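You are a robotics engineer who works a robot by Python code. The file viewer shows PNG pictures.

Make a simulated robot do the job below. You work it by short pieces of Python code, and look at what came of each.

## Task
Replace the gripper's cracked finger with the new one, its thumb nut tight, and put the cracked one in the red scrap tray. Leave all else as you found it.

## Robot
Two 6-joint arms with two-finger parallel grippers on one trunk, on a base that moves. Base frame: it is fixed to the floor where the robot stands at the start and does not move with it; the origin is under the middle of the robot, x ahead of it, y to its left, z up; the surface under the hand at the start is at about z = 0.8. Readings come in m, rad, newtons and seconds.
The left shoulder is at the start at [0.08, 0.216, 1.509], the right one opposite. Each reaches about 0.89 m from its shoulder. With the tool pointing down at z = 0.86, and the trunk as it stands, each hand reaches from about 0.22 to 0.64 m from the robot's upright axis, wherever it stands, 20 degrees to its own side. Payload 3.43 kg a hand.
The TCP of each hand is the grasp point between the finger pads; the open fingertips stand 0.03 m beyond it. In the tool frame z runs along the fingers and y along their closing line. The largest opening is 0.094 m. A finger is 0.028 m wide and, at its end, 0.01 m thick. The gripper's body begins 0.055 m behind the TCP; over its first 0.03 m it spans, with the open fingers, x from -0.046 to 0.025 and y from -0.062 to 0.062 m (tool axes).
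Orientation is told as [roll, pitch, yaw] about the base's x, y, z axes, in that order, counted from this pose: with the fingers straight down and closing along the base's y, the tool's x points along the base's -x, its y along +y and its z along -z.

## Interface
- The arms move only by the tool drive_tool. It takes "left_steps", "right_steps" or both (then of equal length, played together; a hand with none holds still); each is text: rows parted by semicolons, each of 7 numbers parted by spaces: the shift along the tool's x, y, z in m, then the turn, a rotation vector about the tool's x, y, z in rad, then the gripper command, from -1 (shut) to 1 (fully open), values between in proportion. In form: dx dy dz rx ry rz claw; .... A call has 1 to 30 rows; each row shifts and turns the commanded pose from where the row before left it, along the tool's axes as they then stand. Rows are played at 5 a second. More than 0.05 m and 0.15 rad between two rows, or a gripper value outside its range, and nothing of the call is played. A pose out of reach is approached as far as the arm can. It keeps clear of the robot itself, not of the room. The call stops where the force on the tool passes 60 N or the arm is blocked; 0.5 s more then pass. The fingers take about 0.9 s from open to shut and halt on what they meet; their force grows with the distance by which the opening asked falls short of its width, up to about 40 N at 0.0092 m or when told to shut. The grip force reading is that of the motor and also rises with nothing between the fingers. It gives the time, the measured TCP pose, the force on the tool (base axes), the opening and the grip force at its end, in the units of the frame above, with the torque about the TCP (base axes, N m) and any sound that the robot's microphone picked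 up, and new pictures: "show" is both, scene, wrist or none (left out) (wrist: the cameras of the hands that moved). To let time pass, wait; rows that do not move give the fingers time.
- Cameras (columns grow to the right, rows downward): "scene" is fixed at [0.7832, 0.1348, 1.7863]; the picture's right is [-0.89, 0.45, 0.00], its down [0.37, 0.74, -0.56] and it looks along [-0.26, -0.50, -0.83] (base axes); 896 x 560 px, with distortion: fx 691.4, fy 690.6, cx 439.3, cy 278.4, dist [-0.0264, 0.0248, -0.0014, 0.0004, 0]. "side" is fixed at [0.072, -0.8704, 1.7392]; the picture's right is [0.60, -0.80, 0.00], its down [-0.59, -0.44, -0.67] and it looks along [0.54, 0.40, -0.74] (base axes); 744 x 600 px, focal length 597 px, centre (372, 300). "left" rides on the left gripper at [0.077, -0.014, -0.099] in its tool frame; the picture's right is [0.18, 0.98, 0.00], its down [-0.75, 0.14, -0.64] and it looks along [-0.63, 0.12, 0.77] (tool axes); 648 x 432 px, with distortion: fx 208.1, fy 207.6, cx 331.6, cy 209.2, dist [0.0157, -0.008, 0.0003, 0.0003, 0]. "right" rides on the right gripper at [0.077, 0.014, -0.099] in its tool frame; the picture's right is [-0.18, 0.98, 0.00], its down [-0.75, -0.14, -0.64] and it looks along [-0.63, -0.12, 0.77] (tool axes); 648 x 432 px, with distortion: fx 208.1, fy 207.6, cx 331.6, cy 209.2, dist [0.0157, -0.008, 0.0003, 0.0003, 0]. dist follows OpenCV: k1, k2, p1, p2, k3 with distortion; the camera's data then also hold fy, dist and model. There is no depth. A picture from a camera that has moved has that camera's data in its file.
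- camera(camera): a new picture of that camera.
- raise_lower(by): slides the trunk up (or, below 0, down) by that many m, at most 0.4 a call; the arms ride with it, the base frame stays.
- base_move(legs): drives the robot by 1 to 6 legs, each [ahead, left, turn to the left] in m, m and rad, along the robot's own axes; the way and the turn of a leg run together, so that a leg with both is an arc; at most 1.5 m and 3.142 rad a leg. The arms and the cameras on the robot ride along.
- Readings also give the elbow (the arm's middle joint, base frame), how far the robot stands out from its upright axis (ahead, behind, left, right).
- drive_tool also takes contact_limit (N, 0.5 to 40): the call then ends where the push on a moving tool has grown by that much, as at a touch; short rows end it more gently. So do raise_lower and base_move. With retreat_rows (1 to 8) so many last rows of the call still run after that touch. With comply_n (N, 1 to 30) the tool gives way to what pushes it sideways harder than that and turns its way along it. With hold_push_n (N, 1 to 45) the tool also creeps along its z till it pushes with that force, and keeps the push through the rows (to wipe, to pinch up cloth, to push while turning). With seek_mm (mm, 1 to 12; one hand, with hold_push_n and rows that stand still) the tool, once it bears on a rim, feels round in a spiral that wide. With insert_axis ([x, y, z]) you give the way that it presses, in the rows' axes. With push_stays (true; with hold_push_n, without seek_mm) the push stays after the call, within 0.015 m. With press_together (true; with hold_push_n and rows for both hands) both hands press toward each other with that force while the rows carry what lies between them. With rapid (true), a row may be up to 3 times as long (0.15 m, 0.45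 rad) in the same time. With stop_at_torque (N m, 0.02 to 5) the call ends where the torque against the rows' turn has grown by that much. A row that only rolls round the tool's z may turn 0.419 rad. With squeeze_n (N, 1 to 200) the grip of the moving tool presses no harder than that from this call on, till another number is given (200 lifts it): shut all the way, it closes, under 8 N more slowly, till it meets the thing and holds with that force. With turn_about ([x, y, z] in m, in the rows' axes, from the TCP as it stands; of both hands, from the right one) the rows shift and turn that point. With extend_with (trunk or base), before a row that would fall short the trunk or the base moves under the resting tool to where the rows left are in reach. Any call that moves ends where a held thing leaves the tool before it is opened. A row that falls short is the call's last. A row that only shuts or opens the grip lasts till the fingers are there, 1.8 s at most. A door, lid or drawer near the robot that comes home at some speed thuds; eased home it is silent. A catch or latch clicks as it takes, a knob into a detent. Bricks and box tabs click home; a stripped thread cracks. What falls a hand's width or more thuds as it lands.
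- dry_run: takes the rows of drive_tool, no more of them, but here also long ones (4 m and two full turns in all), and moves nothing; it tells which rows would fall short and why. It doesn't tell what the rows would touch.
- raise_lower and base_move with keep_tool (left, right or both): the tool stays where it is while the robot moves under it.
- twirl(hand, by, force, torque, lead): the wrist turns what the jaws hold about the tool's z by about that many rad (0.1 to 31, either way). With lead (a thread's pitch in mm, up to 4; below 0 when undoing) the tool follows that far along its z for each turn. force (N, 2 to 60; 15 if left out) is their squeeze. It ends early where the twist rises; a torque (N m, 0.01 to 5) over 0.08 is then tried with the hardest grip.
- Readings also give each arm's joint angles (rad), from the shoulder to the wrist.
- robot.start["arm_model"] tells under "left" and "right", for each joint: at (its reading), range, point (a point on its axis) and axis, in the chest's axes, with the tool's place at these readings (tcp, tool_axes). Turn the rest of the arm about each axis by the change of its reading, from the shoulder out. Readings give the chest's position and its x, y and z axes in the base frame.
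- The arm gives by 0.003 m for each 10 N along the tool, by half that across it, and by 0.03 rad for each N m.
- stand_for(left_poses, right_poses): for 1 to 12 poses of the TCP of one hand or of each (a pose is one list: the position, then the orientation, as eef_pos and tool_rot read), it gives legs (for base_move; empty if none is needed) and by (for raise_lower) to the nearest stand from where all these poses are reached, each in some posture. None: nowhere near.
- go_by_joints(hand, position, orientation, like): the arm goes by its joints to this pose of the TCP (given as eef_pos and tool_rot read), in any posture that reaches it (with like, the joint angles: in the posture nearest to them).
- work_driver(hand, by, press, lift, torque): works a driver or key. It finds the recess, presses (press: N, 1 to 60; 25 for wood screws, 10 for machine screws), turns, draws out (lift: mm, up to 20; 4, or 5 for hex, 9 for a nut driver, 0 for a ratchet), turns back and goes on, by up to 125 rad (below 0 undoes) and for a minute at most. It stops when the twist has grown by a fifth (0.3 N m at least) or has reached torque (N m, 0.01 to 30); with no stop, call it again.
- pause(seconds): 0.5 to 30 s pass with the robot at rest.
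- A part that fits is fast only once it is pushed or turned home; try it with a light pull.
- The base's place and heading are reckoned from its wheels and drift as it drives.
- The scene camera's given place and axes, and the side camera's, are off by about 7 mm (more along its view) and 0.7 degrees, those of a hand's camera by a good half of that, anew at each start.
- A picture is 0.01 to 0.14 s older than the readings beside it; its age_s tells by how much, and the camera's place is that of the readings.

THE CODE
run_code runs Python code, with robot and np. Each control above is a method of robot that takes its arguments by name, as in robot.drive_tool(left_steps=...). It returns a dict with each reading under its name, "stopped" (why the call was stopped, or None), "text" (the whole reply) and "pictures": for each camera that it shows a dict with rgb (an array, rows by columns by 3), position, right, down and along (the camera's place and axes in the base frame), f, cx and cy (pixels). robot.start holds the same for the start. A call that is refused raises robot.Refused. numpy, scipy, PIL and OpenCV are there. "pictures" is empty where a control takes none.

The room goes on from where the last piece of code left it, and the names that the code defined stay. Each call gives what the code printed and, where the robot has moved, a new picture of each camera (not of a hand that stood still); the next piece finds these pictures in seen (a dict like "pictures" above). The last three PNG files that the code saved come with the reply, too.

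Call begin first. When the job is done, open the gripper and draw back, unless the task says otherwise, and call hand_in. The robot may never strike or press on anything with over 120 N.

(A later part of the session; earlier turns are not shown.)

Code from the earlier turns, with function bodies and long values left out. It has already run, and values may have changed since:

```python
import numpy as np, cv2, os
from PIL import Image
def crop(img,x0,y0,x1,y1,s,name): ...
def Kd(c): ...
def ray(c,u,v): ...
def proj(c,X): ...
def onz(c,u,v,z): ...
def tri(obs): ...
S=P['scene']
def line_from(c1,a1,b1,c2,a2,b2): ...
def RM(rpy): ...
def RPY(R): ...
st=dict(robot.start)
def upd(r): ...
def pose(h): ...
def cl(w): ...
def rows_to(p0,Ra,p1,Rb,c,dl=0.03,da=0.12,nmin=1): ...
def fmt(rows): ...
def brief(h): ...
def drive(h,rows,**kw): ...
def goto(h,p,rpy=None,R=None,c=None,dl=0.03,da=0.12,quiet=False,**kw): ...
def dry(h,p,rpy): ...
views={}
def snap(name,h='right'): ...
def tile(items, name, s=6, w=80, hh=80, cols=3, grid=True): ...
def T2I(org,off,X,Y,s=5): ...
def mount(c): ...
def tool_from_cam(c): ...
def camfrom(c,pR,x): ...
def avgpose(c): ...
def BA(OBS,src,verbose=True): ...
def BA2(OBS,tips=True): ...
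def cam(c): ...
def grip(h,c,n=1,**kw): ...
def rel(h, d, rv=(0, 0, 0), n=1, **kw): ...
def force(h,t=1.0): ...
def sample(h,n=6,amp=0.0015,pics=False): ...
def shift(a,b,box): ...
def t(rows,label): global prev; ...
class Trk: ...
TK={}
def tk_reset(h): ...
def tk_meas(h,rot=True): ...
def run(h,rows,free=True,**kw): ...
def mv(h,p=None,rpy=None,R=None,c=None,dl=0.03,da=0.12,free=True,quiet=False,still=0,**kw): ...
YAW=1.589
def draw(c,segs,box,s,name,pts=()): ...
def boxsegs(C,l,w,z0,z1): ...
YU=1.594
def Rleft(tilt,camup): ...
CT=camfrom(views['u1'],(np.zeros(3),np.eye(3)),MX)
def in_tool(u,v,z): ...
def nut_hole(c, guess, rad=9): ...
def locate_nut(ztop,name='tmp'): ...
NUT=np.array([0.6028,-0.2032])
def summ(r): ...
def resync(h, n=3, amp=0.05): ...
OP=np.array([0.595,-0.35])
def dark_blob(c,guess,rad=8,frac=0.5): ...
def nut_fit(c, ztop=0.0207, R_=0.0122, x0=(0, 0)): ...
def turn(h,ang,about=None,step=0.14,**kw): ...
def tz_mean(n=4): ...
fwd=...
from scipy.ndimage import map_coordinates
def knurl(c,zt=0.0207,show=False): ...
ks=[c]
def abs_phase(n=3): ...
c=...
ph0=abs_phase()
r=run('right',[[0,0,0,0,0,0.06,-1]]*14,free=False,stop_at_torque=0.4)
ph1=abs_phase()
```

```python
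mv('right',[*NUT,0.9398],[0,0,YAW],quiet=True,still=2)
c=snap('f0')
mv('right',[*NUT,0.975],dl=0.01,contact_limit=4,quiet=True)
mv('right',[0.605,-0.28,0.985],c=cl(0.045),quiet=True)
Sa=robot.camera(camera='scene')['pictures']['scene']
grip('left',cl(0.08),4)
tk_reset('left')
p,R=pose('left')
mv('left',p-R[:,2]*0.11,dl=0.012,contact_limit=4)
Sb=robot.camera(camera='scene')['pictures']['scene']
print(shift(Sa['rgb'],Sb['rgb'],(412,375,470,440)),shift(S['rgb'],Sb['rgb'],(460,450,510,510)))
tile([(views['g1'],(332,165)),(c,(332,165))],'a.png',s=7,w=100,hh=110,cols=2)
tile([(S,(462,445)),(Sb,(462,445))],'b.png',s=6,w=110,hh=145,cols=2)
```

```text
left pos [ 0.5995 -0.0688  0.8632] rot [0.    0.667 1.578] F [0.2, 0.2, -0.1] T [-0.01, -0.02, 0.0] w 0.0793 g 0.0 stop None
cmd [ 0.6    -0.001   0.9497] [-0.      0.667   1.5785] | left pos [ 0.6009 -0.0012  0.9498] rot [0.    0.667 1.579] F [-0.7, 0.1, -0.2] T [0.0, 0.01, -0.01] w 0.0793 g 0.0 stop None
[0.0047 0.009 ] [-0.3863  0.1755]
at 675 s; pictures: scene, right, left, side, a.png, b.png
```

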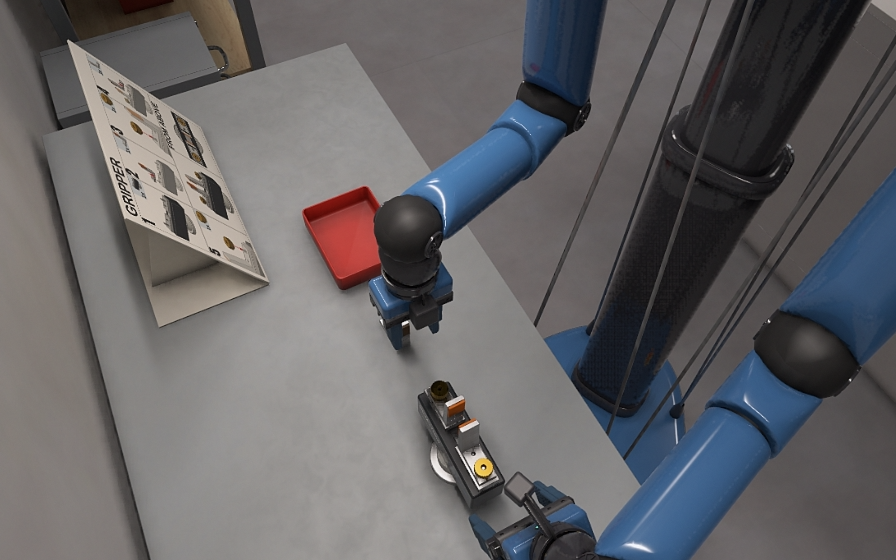

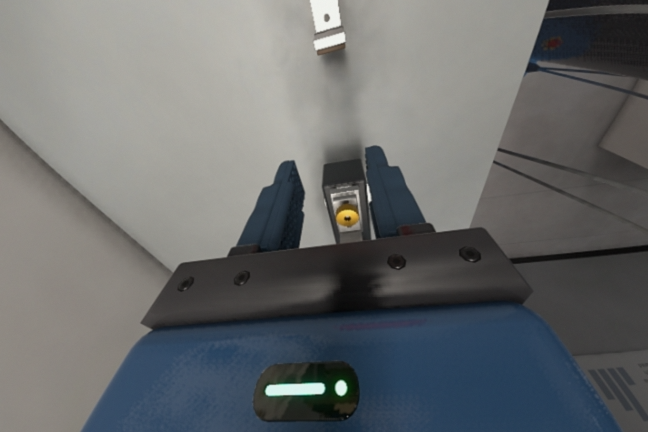

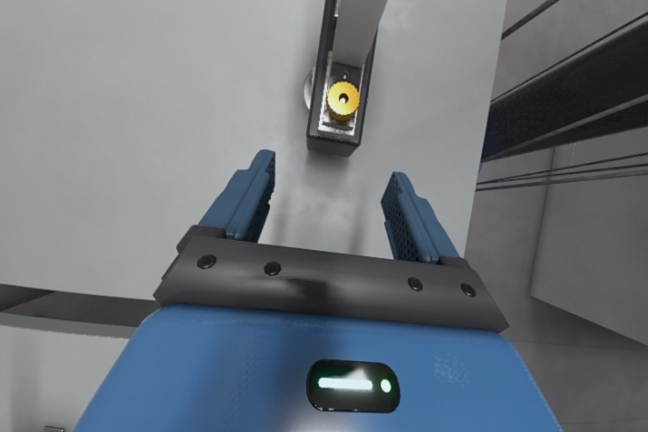

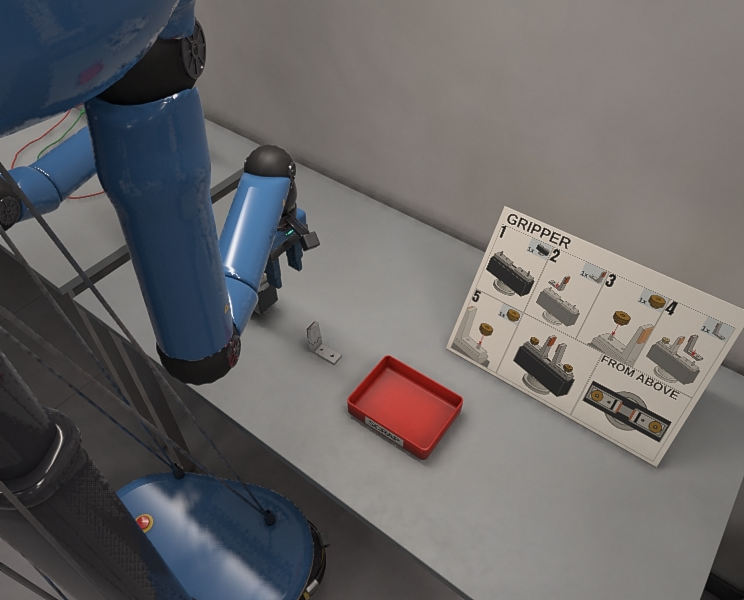

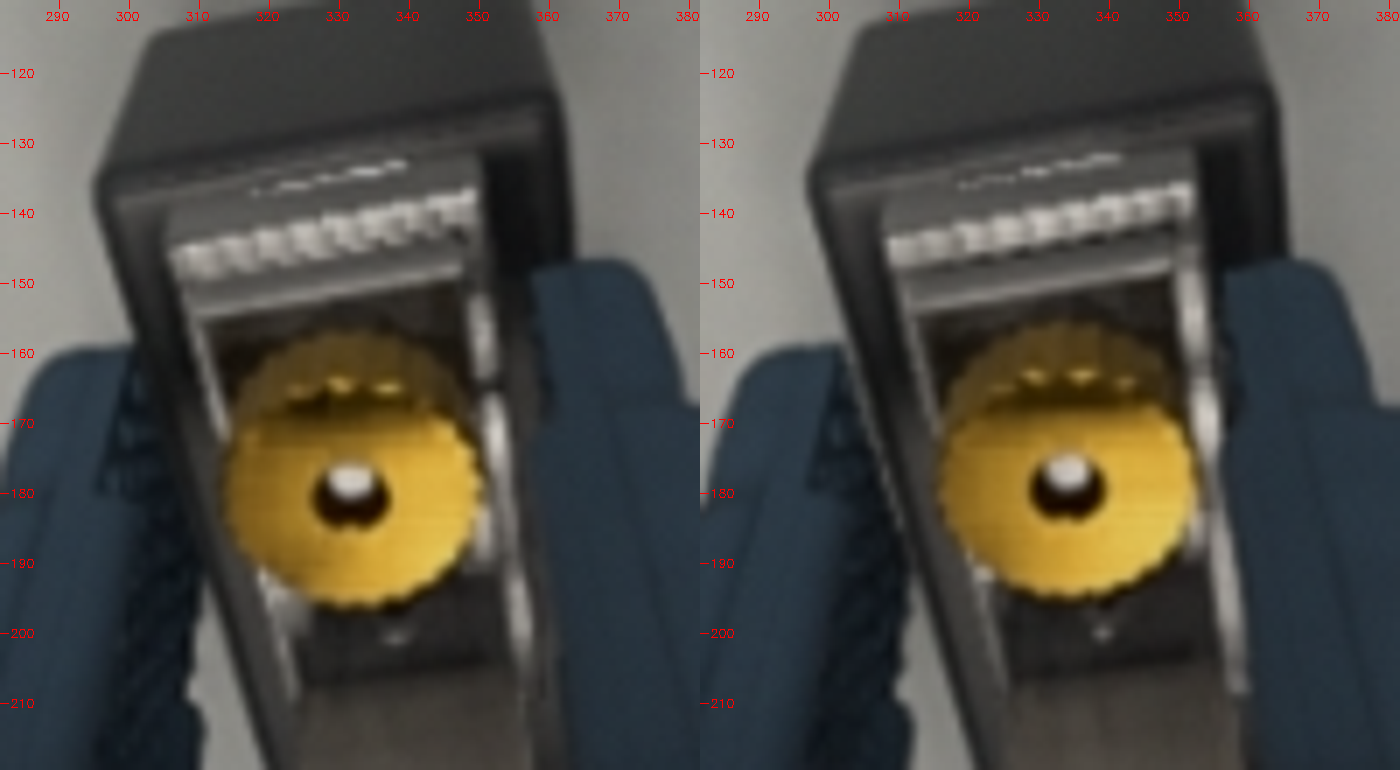

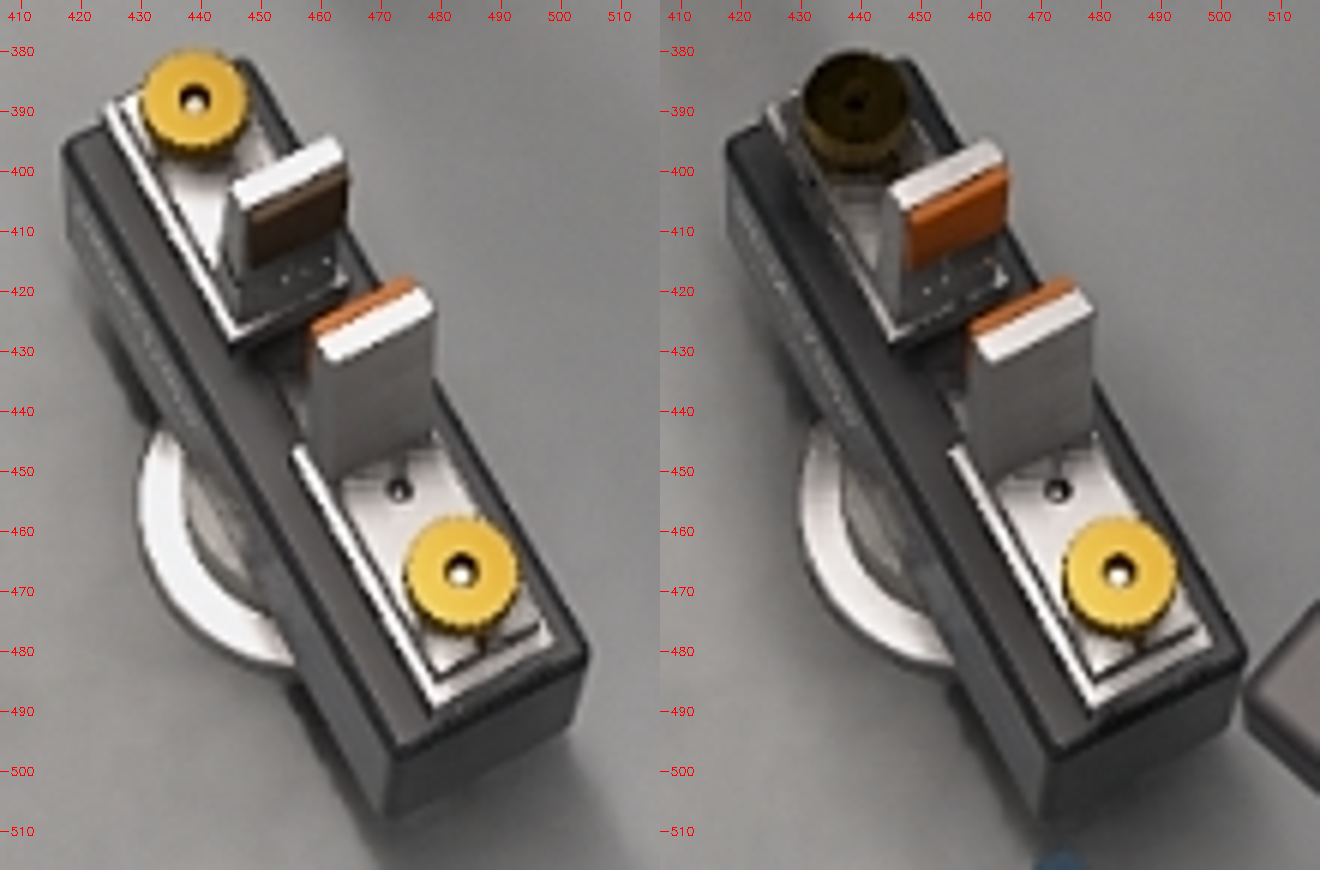

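```python
goto('left',[0.57,0.10,1.08],R=pose('left')[1],c=1.0)
mv('right',[*OP,0.93],[0,0,YU],quiet=True)
mv('right',[*OP,0.8565],[0,0,YU],dl=0.012,contact_limit=4,still=1)
c=snap('s0');print(dark_blob(c,(319,102),9))
grip('right',-1,4,squeeze_n=20)
mv('right',[*OP,0.88],dl=0.008,quiet=True)
mv('right',[*OP,0.95],quiet=True)
r=dry('right',[0.58,-0.56,0.94],[0,0,YU])
mv('right',[0.58,-0.50,0.95],[0,0,YU])
c=snap('s1');Image.fromarray(c['rgb']).resize((1296,864),Image.BICUBIC).save('a.png')
```

```text
left pos [0.5818 0.0656 1.0374] rot [-0.004  0.662  1.579] F [0.4, 0.1, -0.4] T [-0.03, -0.02, -0.03] w 0.0936 g 0.0 stop None
cmd [ 0.595  -0.3502  0.8565] [0.     0.     1.5943] | right pos [ 0.5954 -0.3516  0.8561] rot [0.    0.    1.597] F [0.1, 0.0, -0.1] T [0.01, -0.02, 0.0] w 0.0453 g 0.0 stop None
(array([318.7589, 104.9103]), np.float64(6.1603256396179376))
right pos [ 0.5958 -0.3514  0.8559] rot [0.002 0.001 1.597] F [-0.6, 0.3, 1.4] T [-0.06, 0.03, -0.03] w 0.0263 g 17.9 stop None
right hand would fall short: row 2, 3, 4, 5 (row 2: the arm would meet the robot's body; short by 0.039 m and 0.0 rad; the last pose is in reach with the trunk moved by -0.1 m; with extend_with the robot looks for a place from which the rows are in reach)
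tracker off by [ 0.0116  0.1061 -0.0007] reset
cmd [ 0.58 -0.5   0.95] [0.    0.    1.594] | right pos [ 0.5916 -0.3939  0.9493] rot [-0.001  0.003  1.596] F [0.6, -0.3, -1.2] T [0.01, 0.04, -0.03] w 0.0262 g 18.1 stop None
at 686 s; pictures: scene, right, left, side, a.png
```

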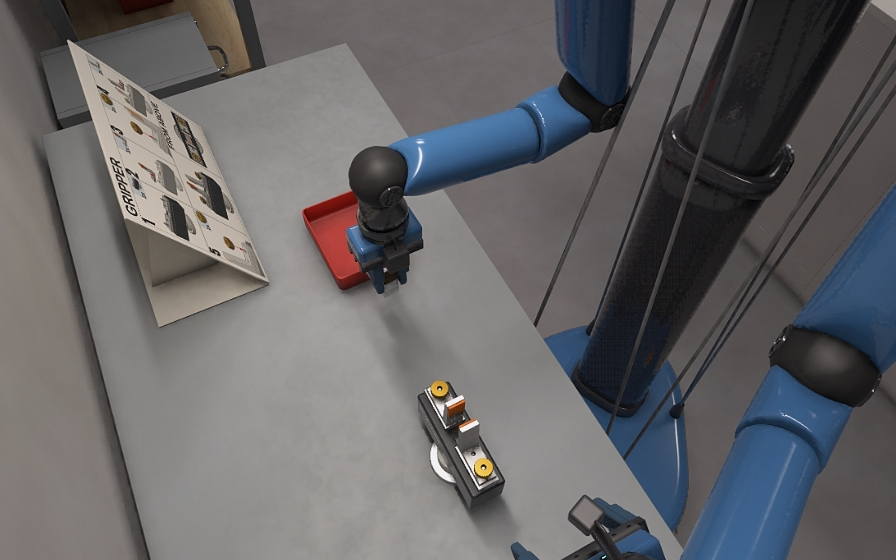

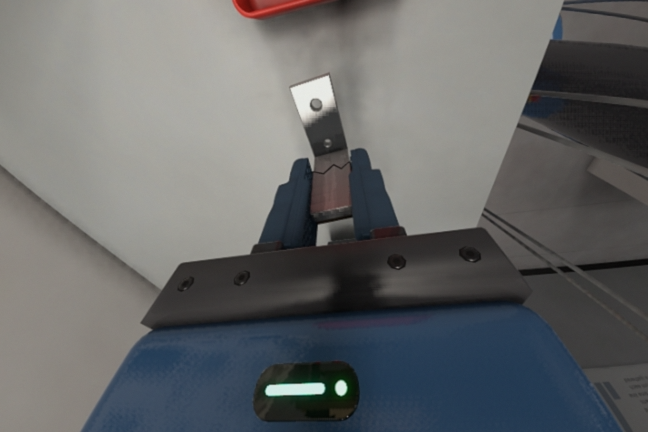

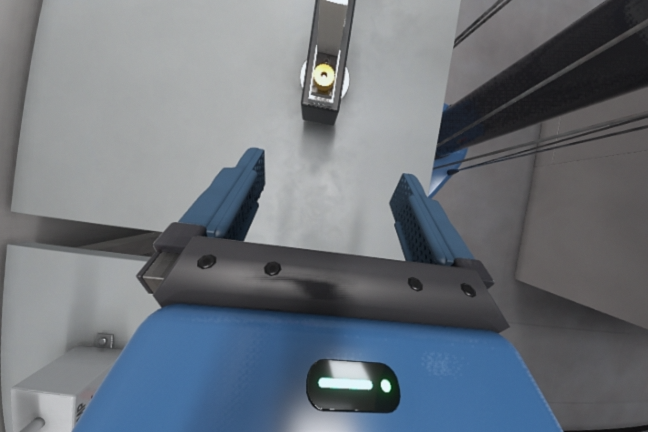

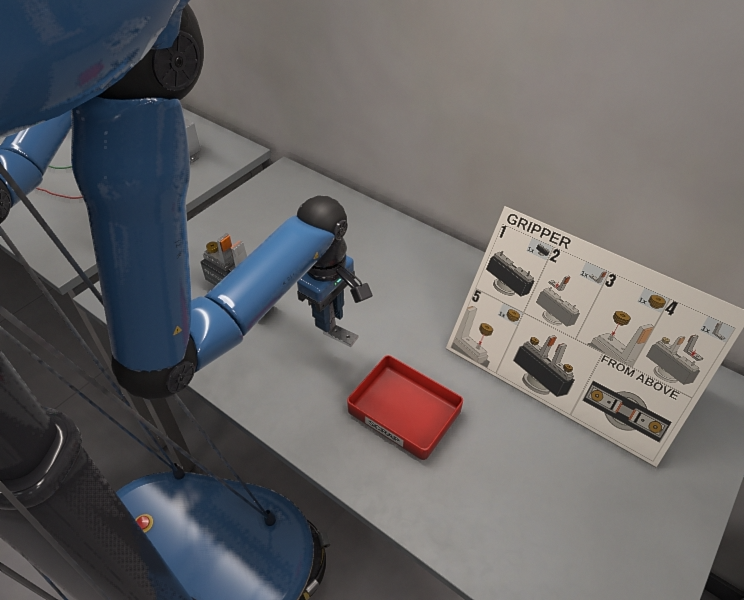

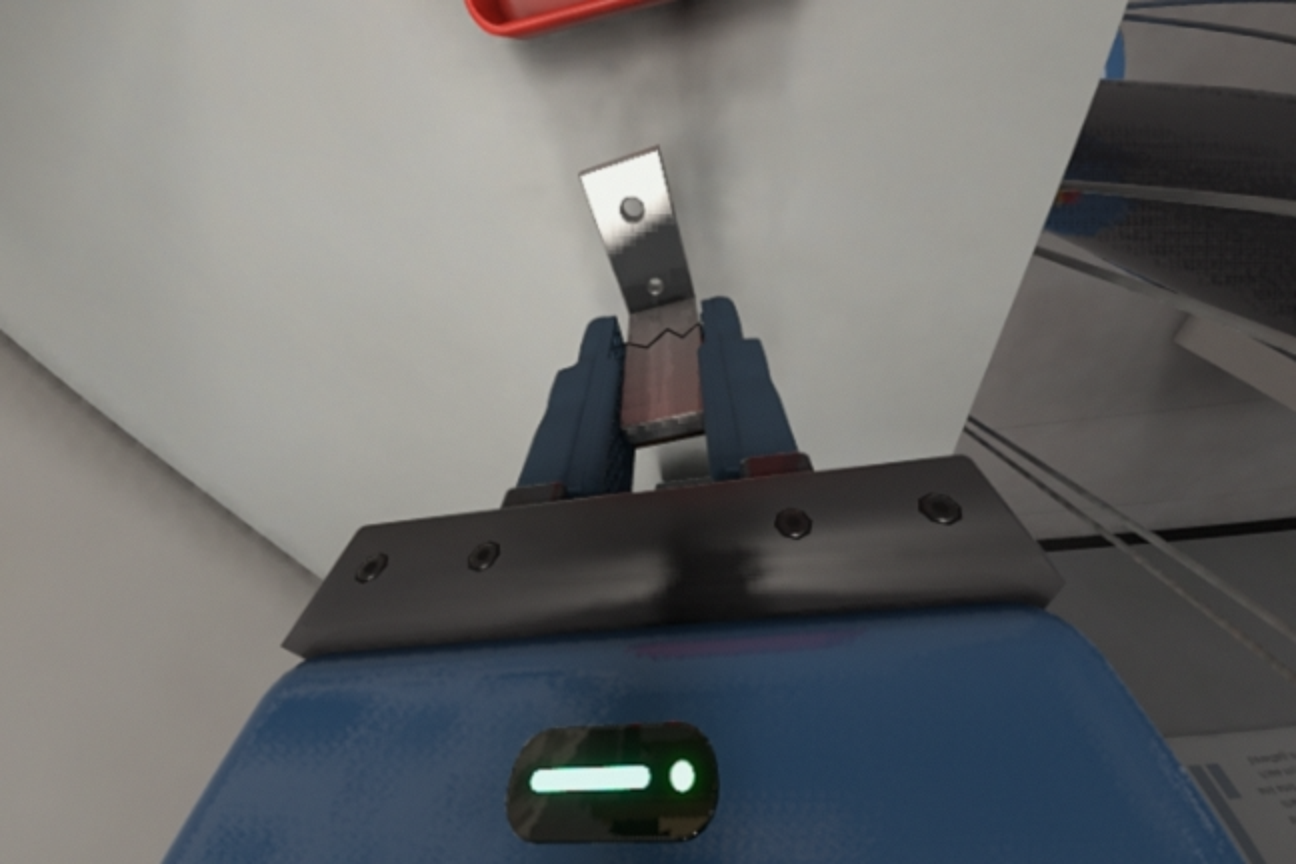

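```python
mv('right',[0.68,-0.38,0.95],[0,0,YU])
a=st['robot x, y, heading'][2]
r=upd(robot.base_move(legs=[[-0.12*np.cos(a),0.12*np.sin(a),0]],contact_limit=15));print(st['robot x, y, heading'],r['stopped']);brief('right');brief('left')
tk_reset('right');tk_reset('left')
r=dry('right',[0.58,-0.56,0.94],[0,0,YU])
if 'every row' in r['text']:
    mv('right',[0.58,-0.54,0.94],[0,0,YU],still=1)
    dry('right',[0.58,-0.56,0.855],[0,0,YU])
c=snap('s2');Image.fromarray(c['rgb']).resize((1296,864),Image.BICUBIC).save('a.png')
```

```text
tracker off by [-0.0044 -0.0002  0.0026] reset
cmd [ 0.68 -0.38  0.95] [0.    0.    1.594] | right pos [ 0.6756 -0.3802  0.9526] rot [ 0.001 -0.003  1.594] F [-1.1, -0.3, -0.8] T [-0.03, -0.01, 0.04] w 0.0262 g 17.2 stop None
[0.0784, -0.2405, 0.459] None
right pos [ 0.5558 -0.3799  0.9528] rot [-0.003 -0.003  1.598] F [0.2, 0.4, -0.1] T [-0.02, 0.0, 0.02] w 0.0262 g 17.2 stop None
left pos [0.4592 0.0644 1.0368] rot [-0.006  0.665  1.58 ] F [0.2, 0.4, 0.3] T [0.0, 0.01, 0.01] w 0.0936 g 0.0 stop None
every row is in reach
cmd [ 0.5821 -0.5405  0.9394] [ 0.0015 -0.0005  1.591 ] | right pos [ 0.5838 -0.5409  0.939 ] rot [ 0.003 -0.001  1.588] F [-0.6, -0.3, -1.2] T [0.01, -0.02, 0.0] w 0.0262 g 17.1 stop None
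every row is in reach
at 692 s; pictures: scene, right, left, side, a.png
```

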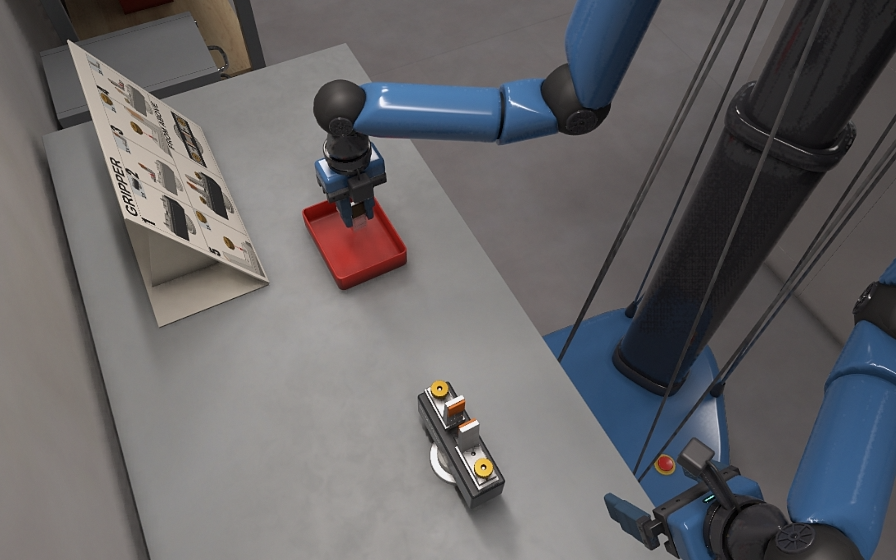

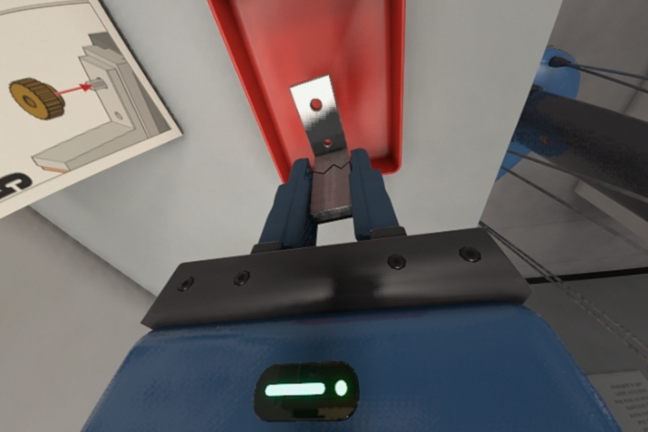

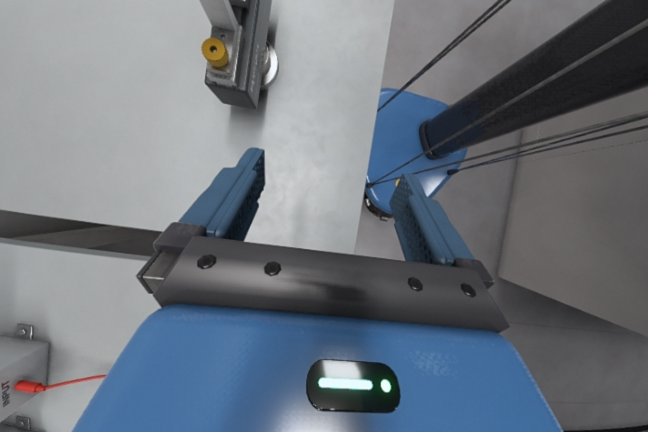

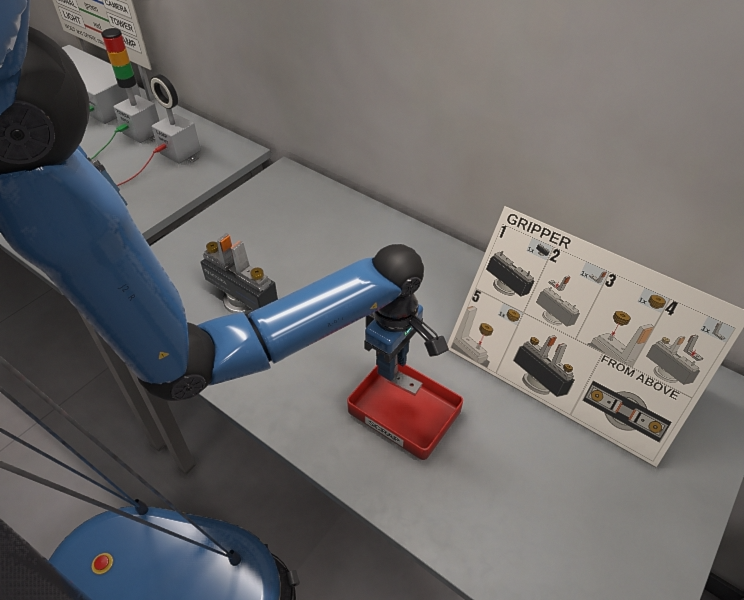

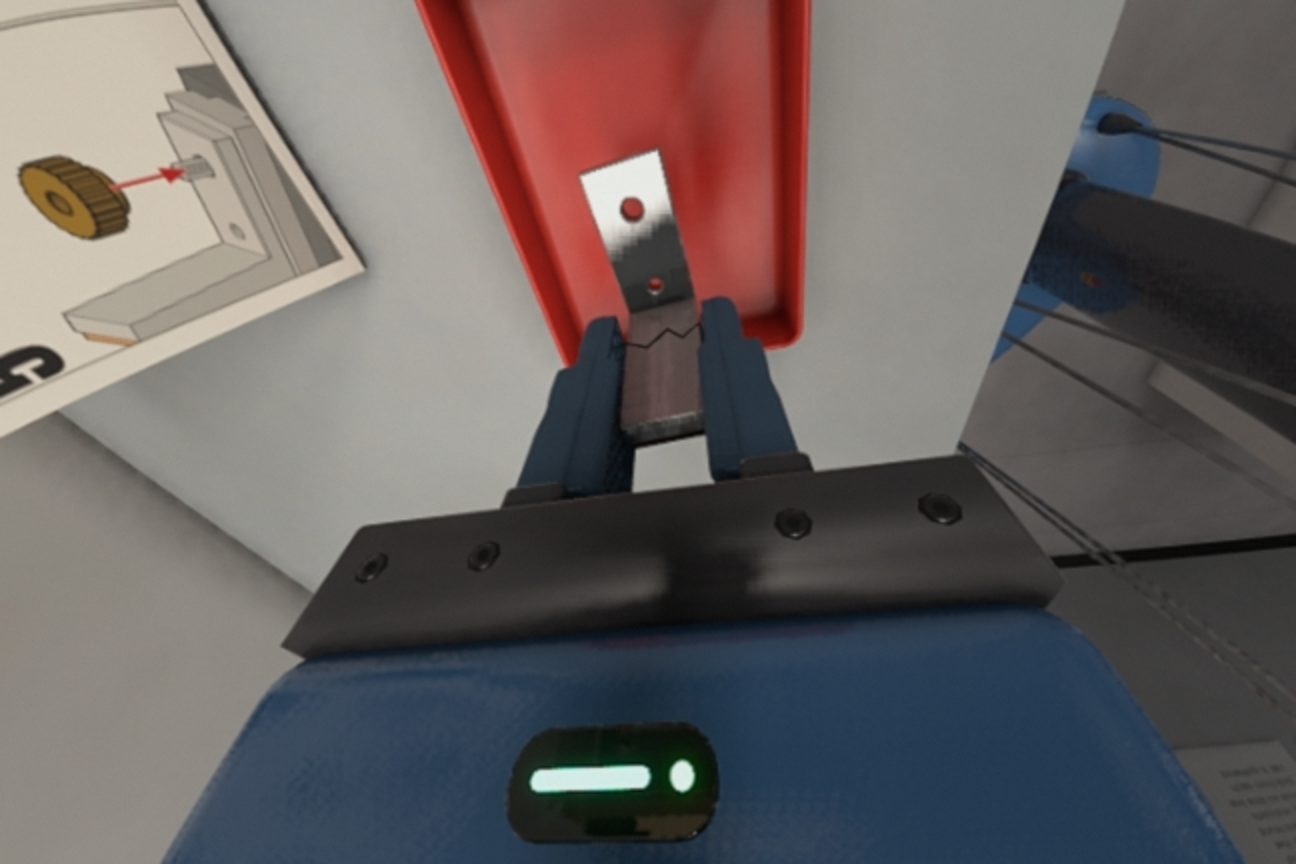

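```python
k=cam(views['s2']);pts=[onz(k,u/2,v/2,0.83) for u,v in [(803,345),(566,365),(812,0),(417,0)]];print(pts)
tx=(pts[0][0]+pts[1][0]+pts[2][0]+pts[3][0])/4;ty=(pts[0][1]+pts[1][1])/2-0.062
print(tx,ty)
mv('right',[tx,ty,0.90],[0,0,YU],quiet=True)
mv('right',[tx,ty,0.869],[0,0,YU],dl=0.01,contact_limit=4)
mv('right',[tx,ty,0.850],dl=0.0008,contact_limit=2.5,free=False)
print(force('right'))
mv('right',TK['right'].p+[0,0,-0.0007],free=False,still=2,quiet=True)
grip('right',cl(0.05),3)
mv('right',[tx,ty,0.93],dl=0.012,quiet=True)
mv('right',[tx-0.02,ty+0.03,1.02],c=1.0)
c=snap('s3')
```

```text
[array([ 0.5138, -0.4823,  0.83  ]), array([ 0.6484, -0.4917,  0.83  ]), array([ 0.5171, -0.6209,  0.83  ]), array([ 0.6519, -0.644 ,  0.83  ])]
0.5828118144550681 -0.5490009502430092
cmd [ 0.5826 -0.5488  0.8688] [-0.      0.0007  1.5947] | right pos [ 0.5821 -0.5483  0.8683] rot [0.    0.003 1.597] F [-0.5, 0.5, -0.9] T [0.02, -0.02, -0.02] w 0.026 g 17.4 stop None
STOP stopped in row 13 (right hand): the force on the tool changed by as much as was asked; the commanded pose now lies on the row's line, as far along as the tool got
cmd [ 0.5827 -0.5489  0.8604] [-0.      0.0007  1.5947] | right pos [ 0.5813 -0.5478  0.8604] rot [0.    0.004 1.597] F [-0.7, 0.4, 0.8] T [-0.06, 0.02, 0.0] w 0.026 g 16.9 stop stopped in row 13 (right hand): the force on the tool changed by as much as was asked; the commanded pose now lies on the row's line, as far along as the tool got
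(array([0.3, 1. , 1.3]), array([-0.06,  0.  ,  0.02]))
right pos [ 0.5819 -0.547   0.8596] rot [ 0.003 -0.004  1.597] F [-0.2, 0.8, -0.3] T [0.02, -0.01, 0.02] w 0.0502 g 0.1 stop None
cmd [ 0.5626 -0.5187  1.0199] [ 0.0003 -0.0005  1.5953] | right pos [ 0.5617 -0.5174  1.0196] rot [ 0.001 -0.002  1.596] F [1.2, -0.2, 0.4] T [0.03, -0.01, 0.01] w 0.0936 g 0.1 stop None
at 703 s; pictures: scene, right, side
```

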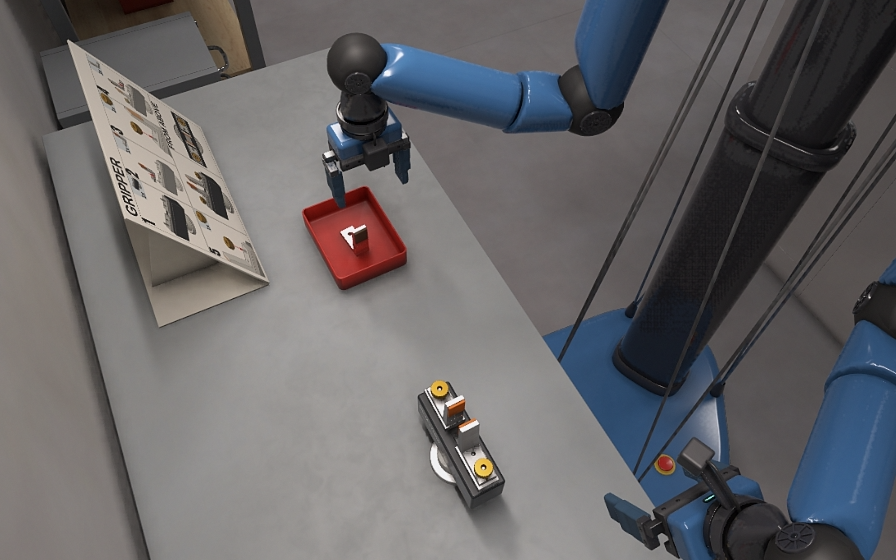

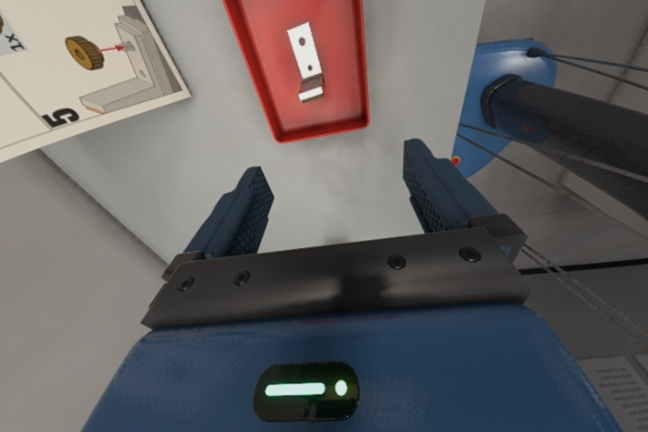

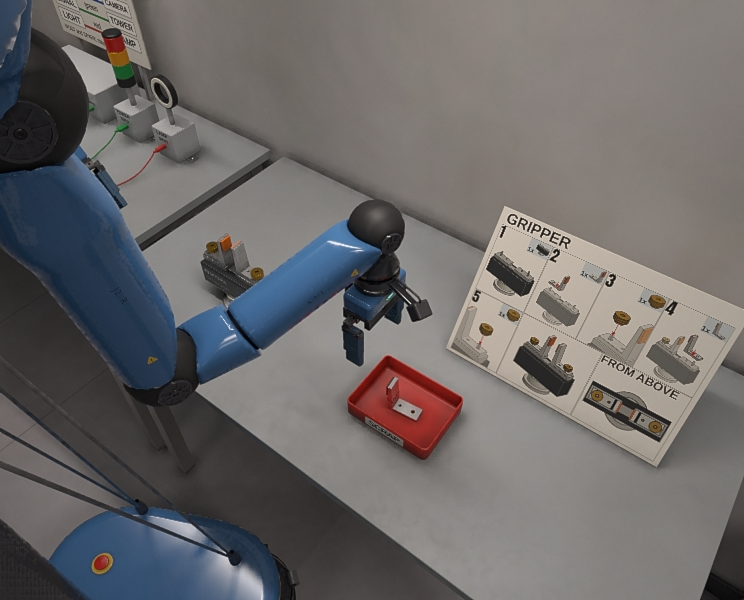

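```python
mv('right',[0.60,-0.33,1.035],[0,0,0.8],quiet=True)
mv('right',[0.585,-0.16,1.035],[0,0,0.0],dl=0.025,still=1)
c=snap('fin')
tile([(c,(350,130))],'a.png',s=6,w=200,hh=130,cols=1,grid=False)
mv('right',[0.60,-0.33,1.04],[0,0,0.4],quiet=True)
a=st['robot x, y, heading'][2]
r=upd(robot.base_move(legs=[[-0.12*np.cos(a),0.12*np.sin(a),0]],contact_limit=15));print(r['stopped']);brief('right');brief('left')
upd(robot.pause(seconds=2))
s=robot.camera(camera='scene')['pictures']['scene']
print('unit',shift(S['rgb'],s['rgb'],(460,450,510,510)),'tray',shift(S['rgb'],s['rgb'],(298,200,335,250)),'sheet',shift(S['rgb'],s['rgb'],(70,60,260,320)))
tile([(S,(462,445)),(s,(462,445))],'b.png',s=6,w=110,hh=145,cols=2,grid=False)
```

```text
cmd [ 0.585  -0.1599  1.0352] [-0.0003  0.0004  0.0001] | right pos [ 0.5851 -0.1597  1.0356] rot [-0.002  0.003  0.001] F [0.3, -0.3, 0.3] T [0.04, 0.0, 0.01] w 0.0936 g 0.1 stop None
None
right pos [ 0.4794 -0.3291  1.0415] rot [0.003 0.007 0.4  ] F [-0.7, 1.2, 0.6] T [0.01, 0.03, 0.0] w 0.0936 g 0.1 stop None
left pos [0.3401 0.0626 1.0367] rot [-0.003  0.663  1.58 ] F [0.5, -0.4, 0.9] T [-0.02, -0.02, 0.02] w 0.0936 g 0.0 stop None
unit [-0.3725  0.1446] tray [-0.0225  0.009 ] sheet [0.0016 0.0007]
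at 714 s; pictures: scene, right, left, side, a.png, b.png
```

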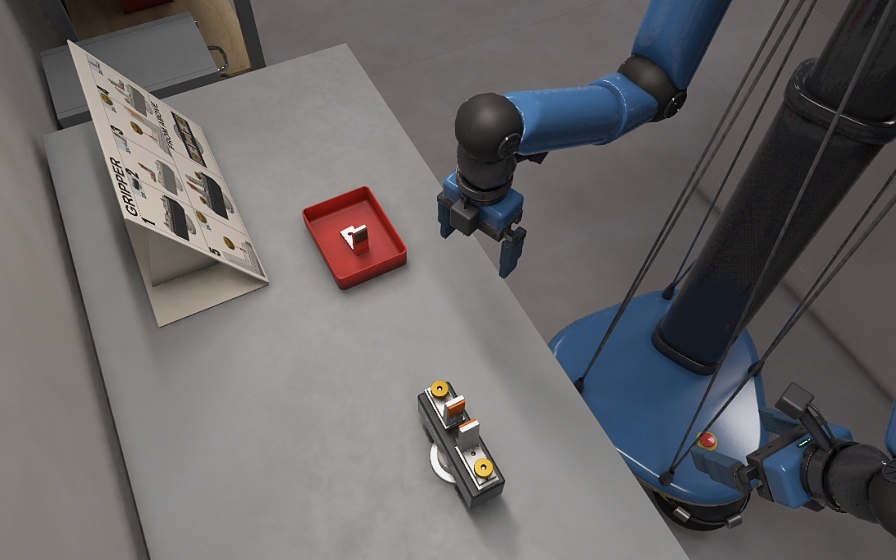

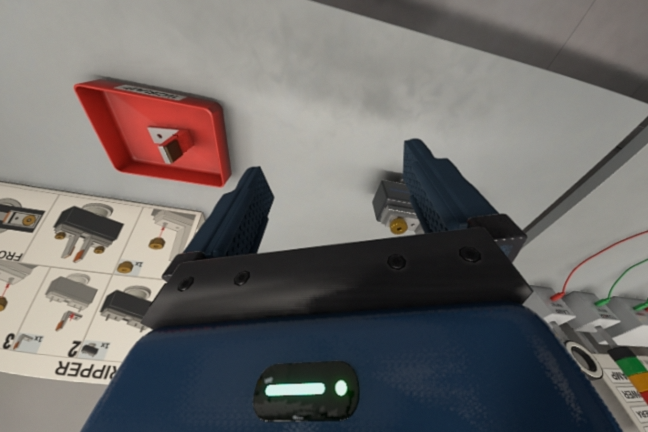

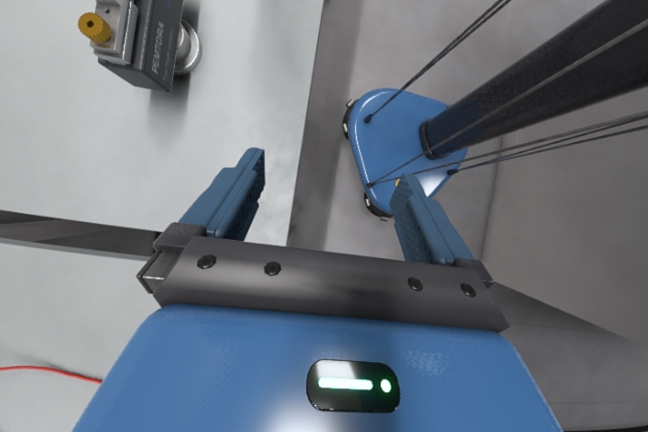

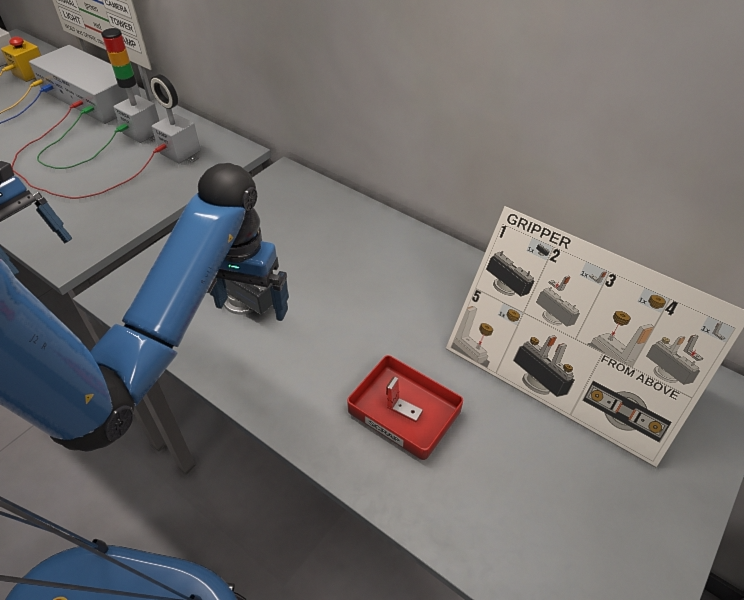

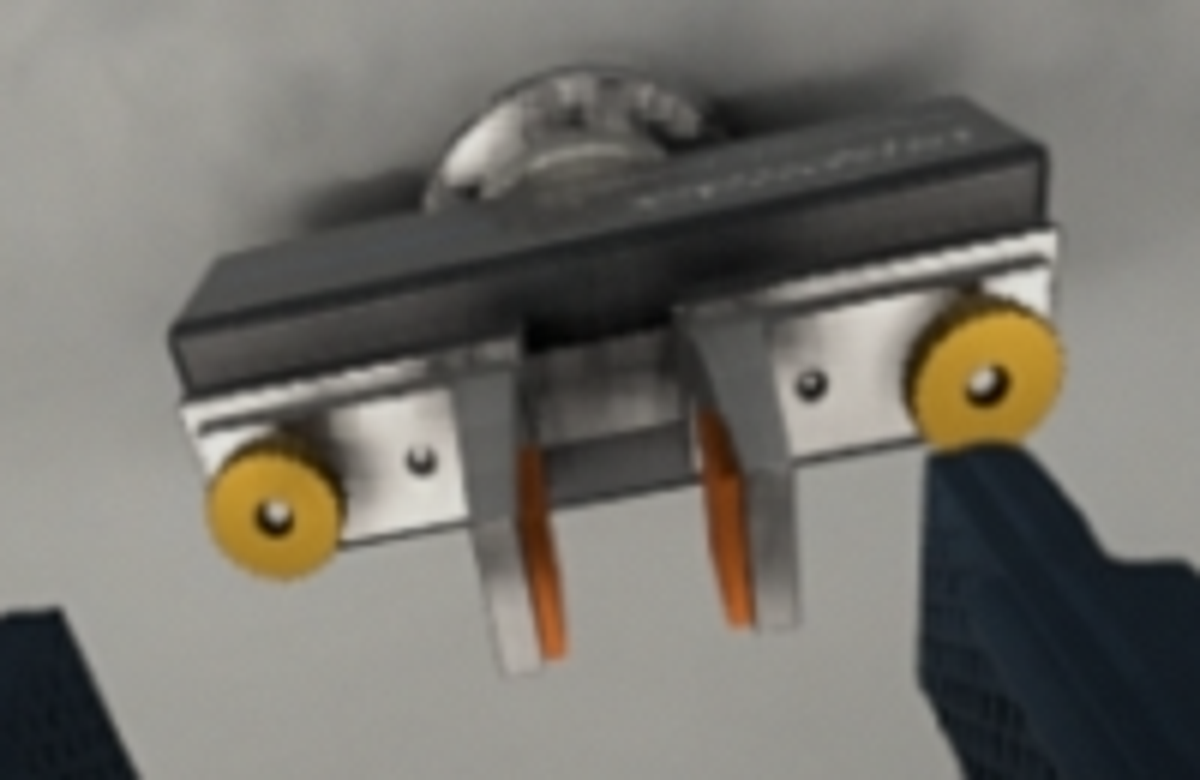

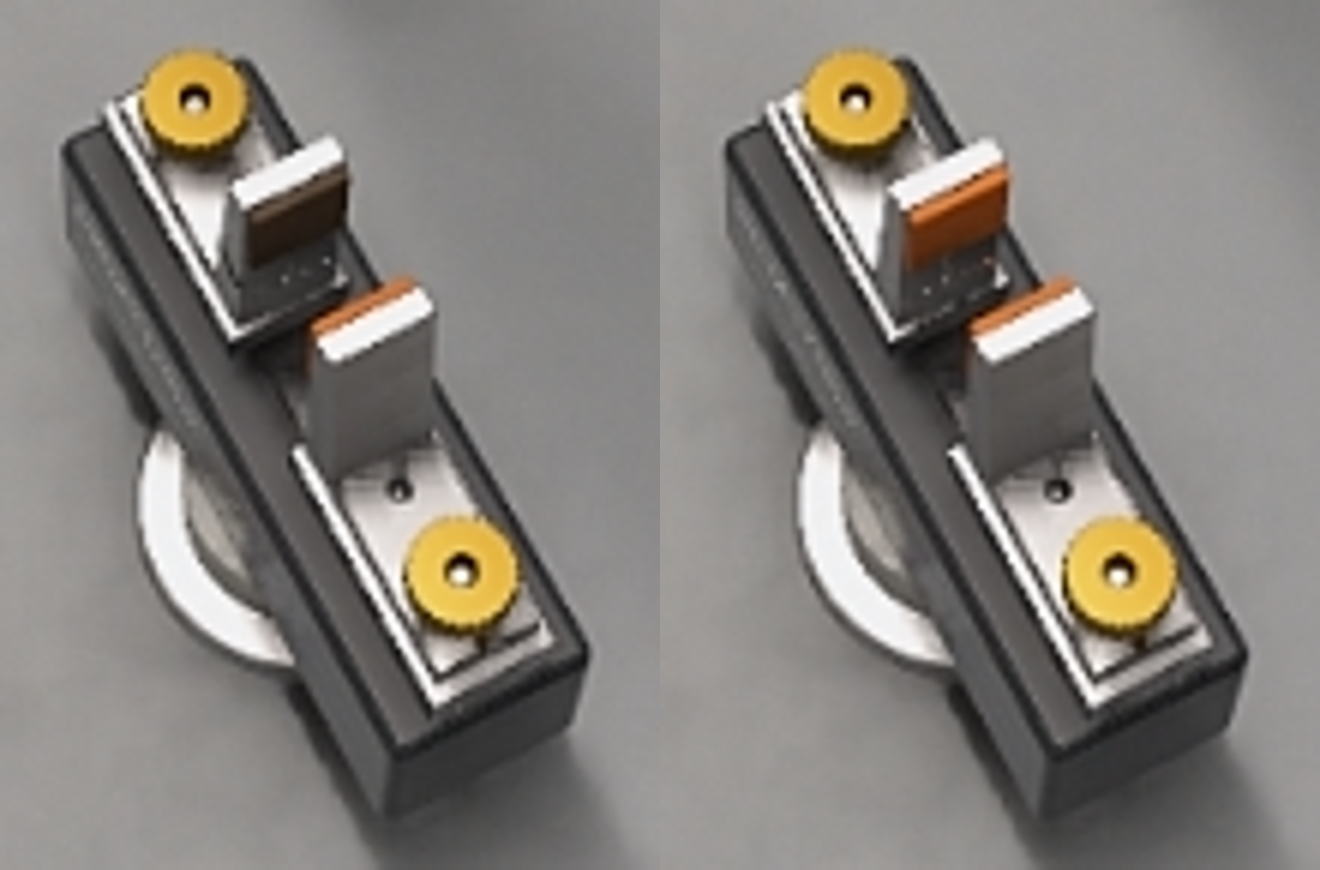

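Request:
hand_in()

```text
Handed in.
```

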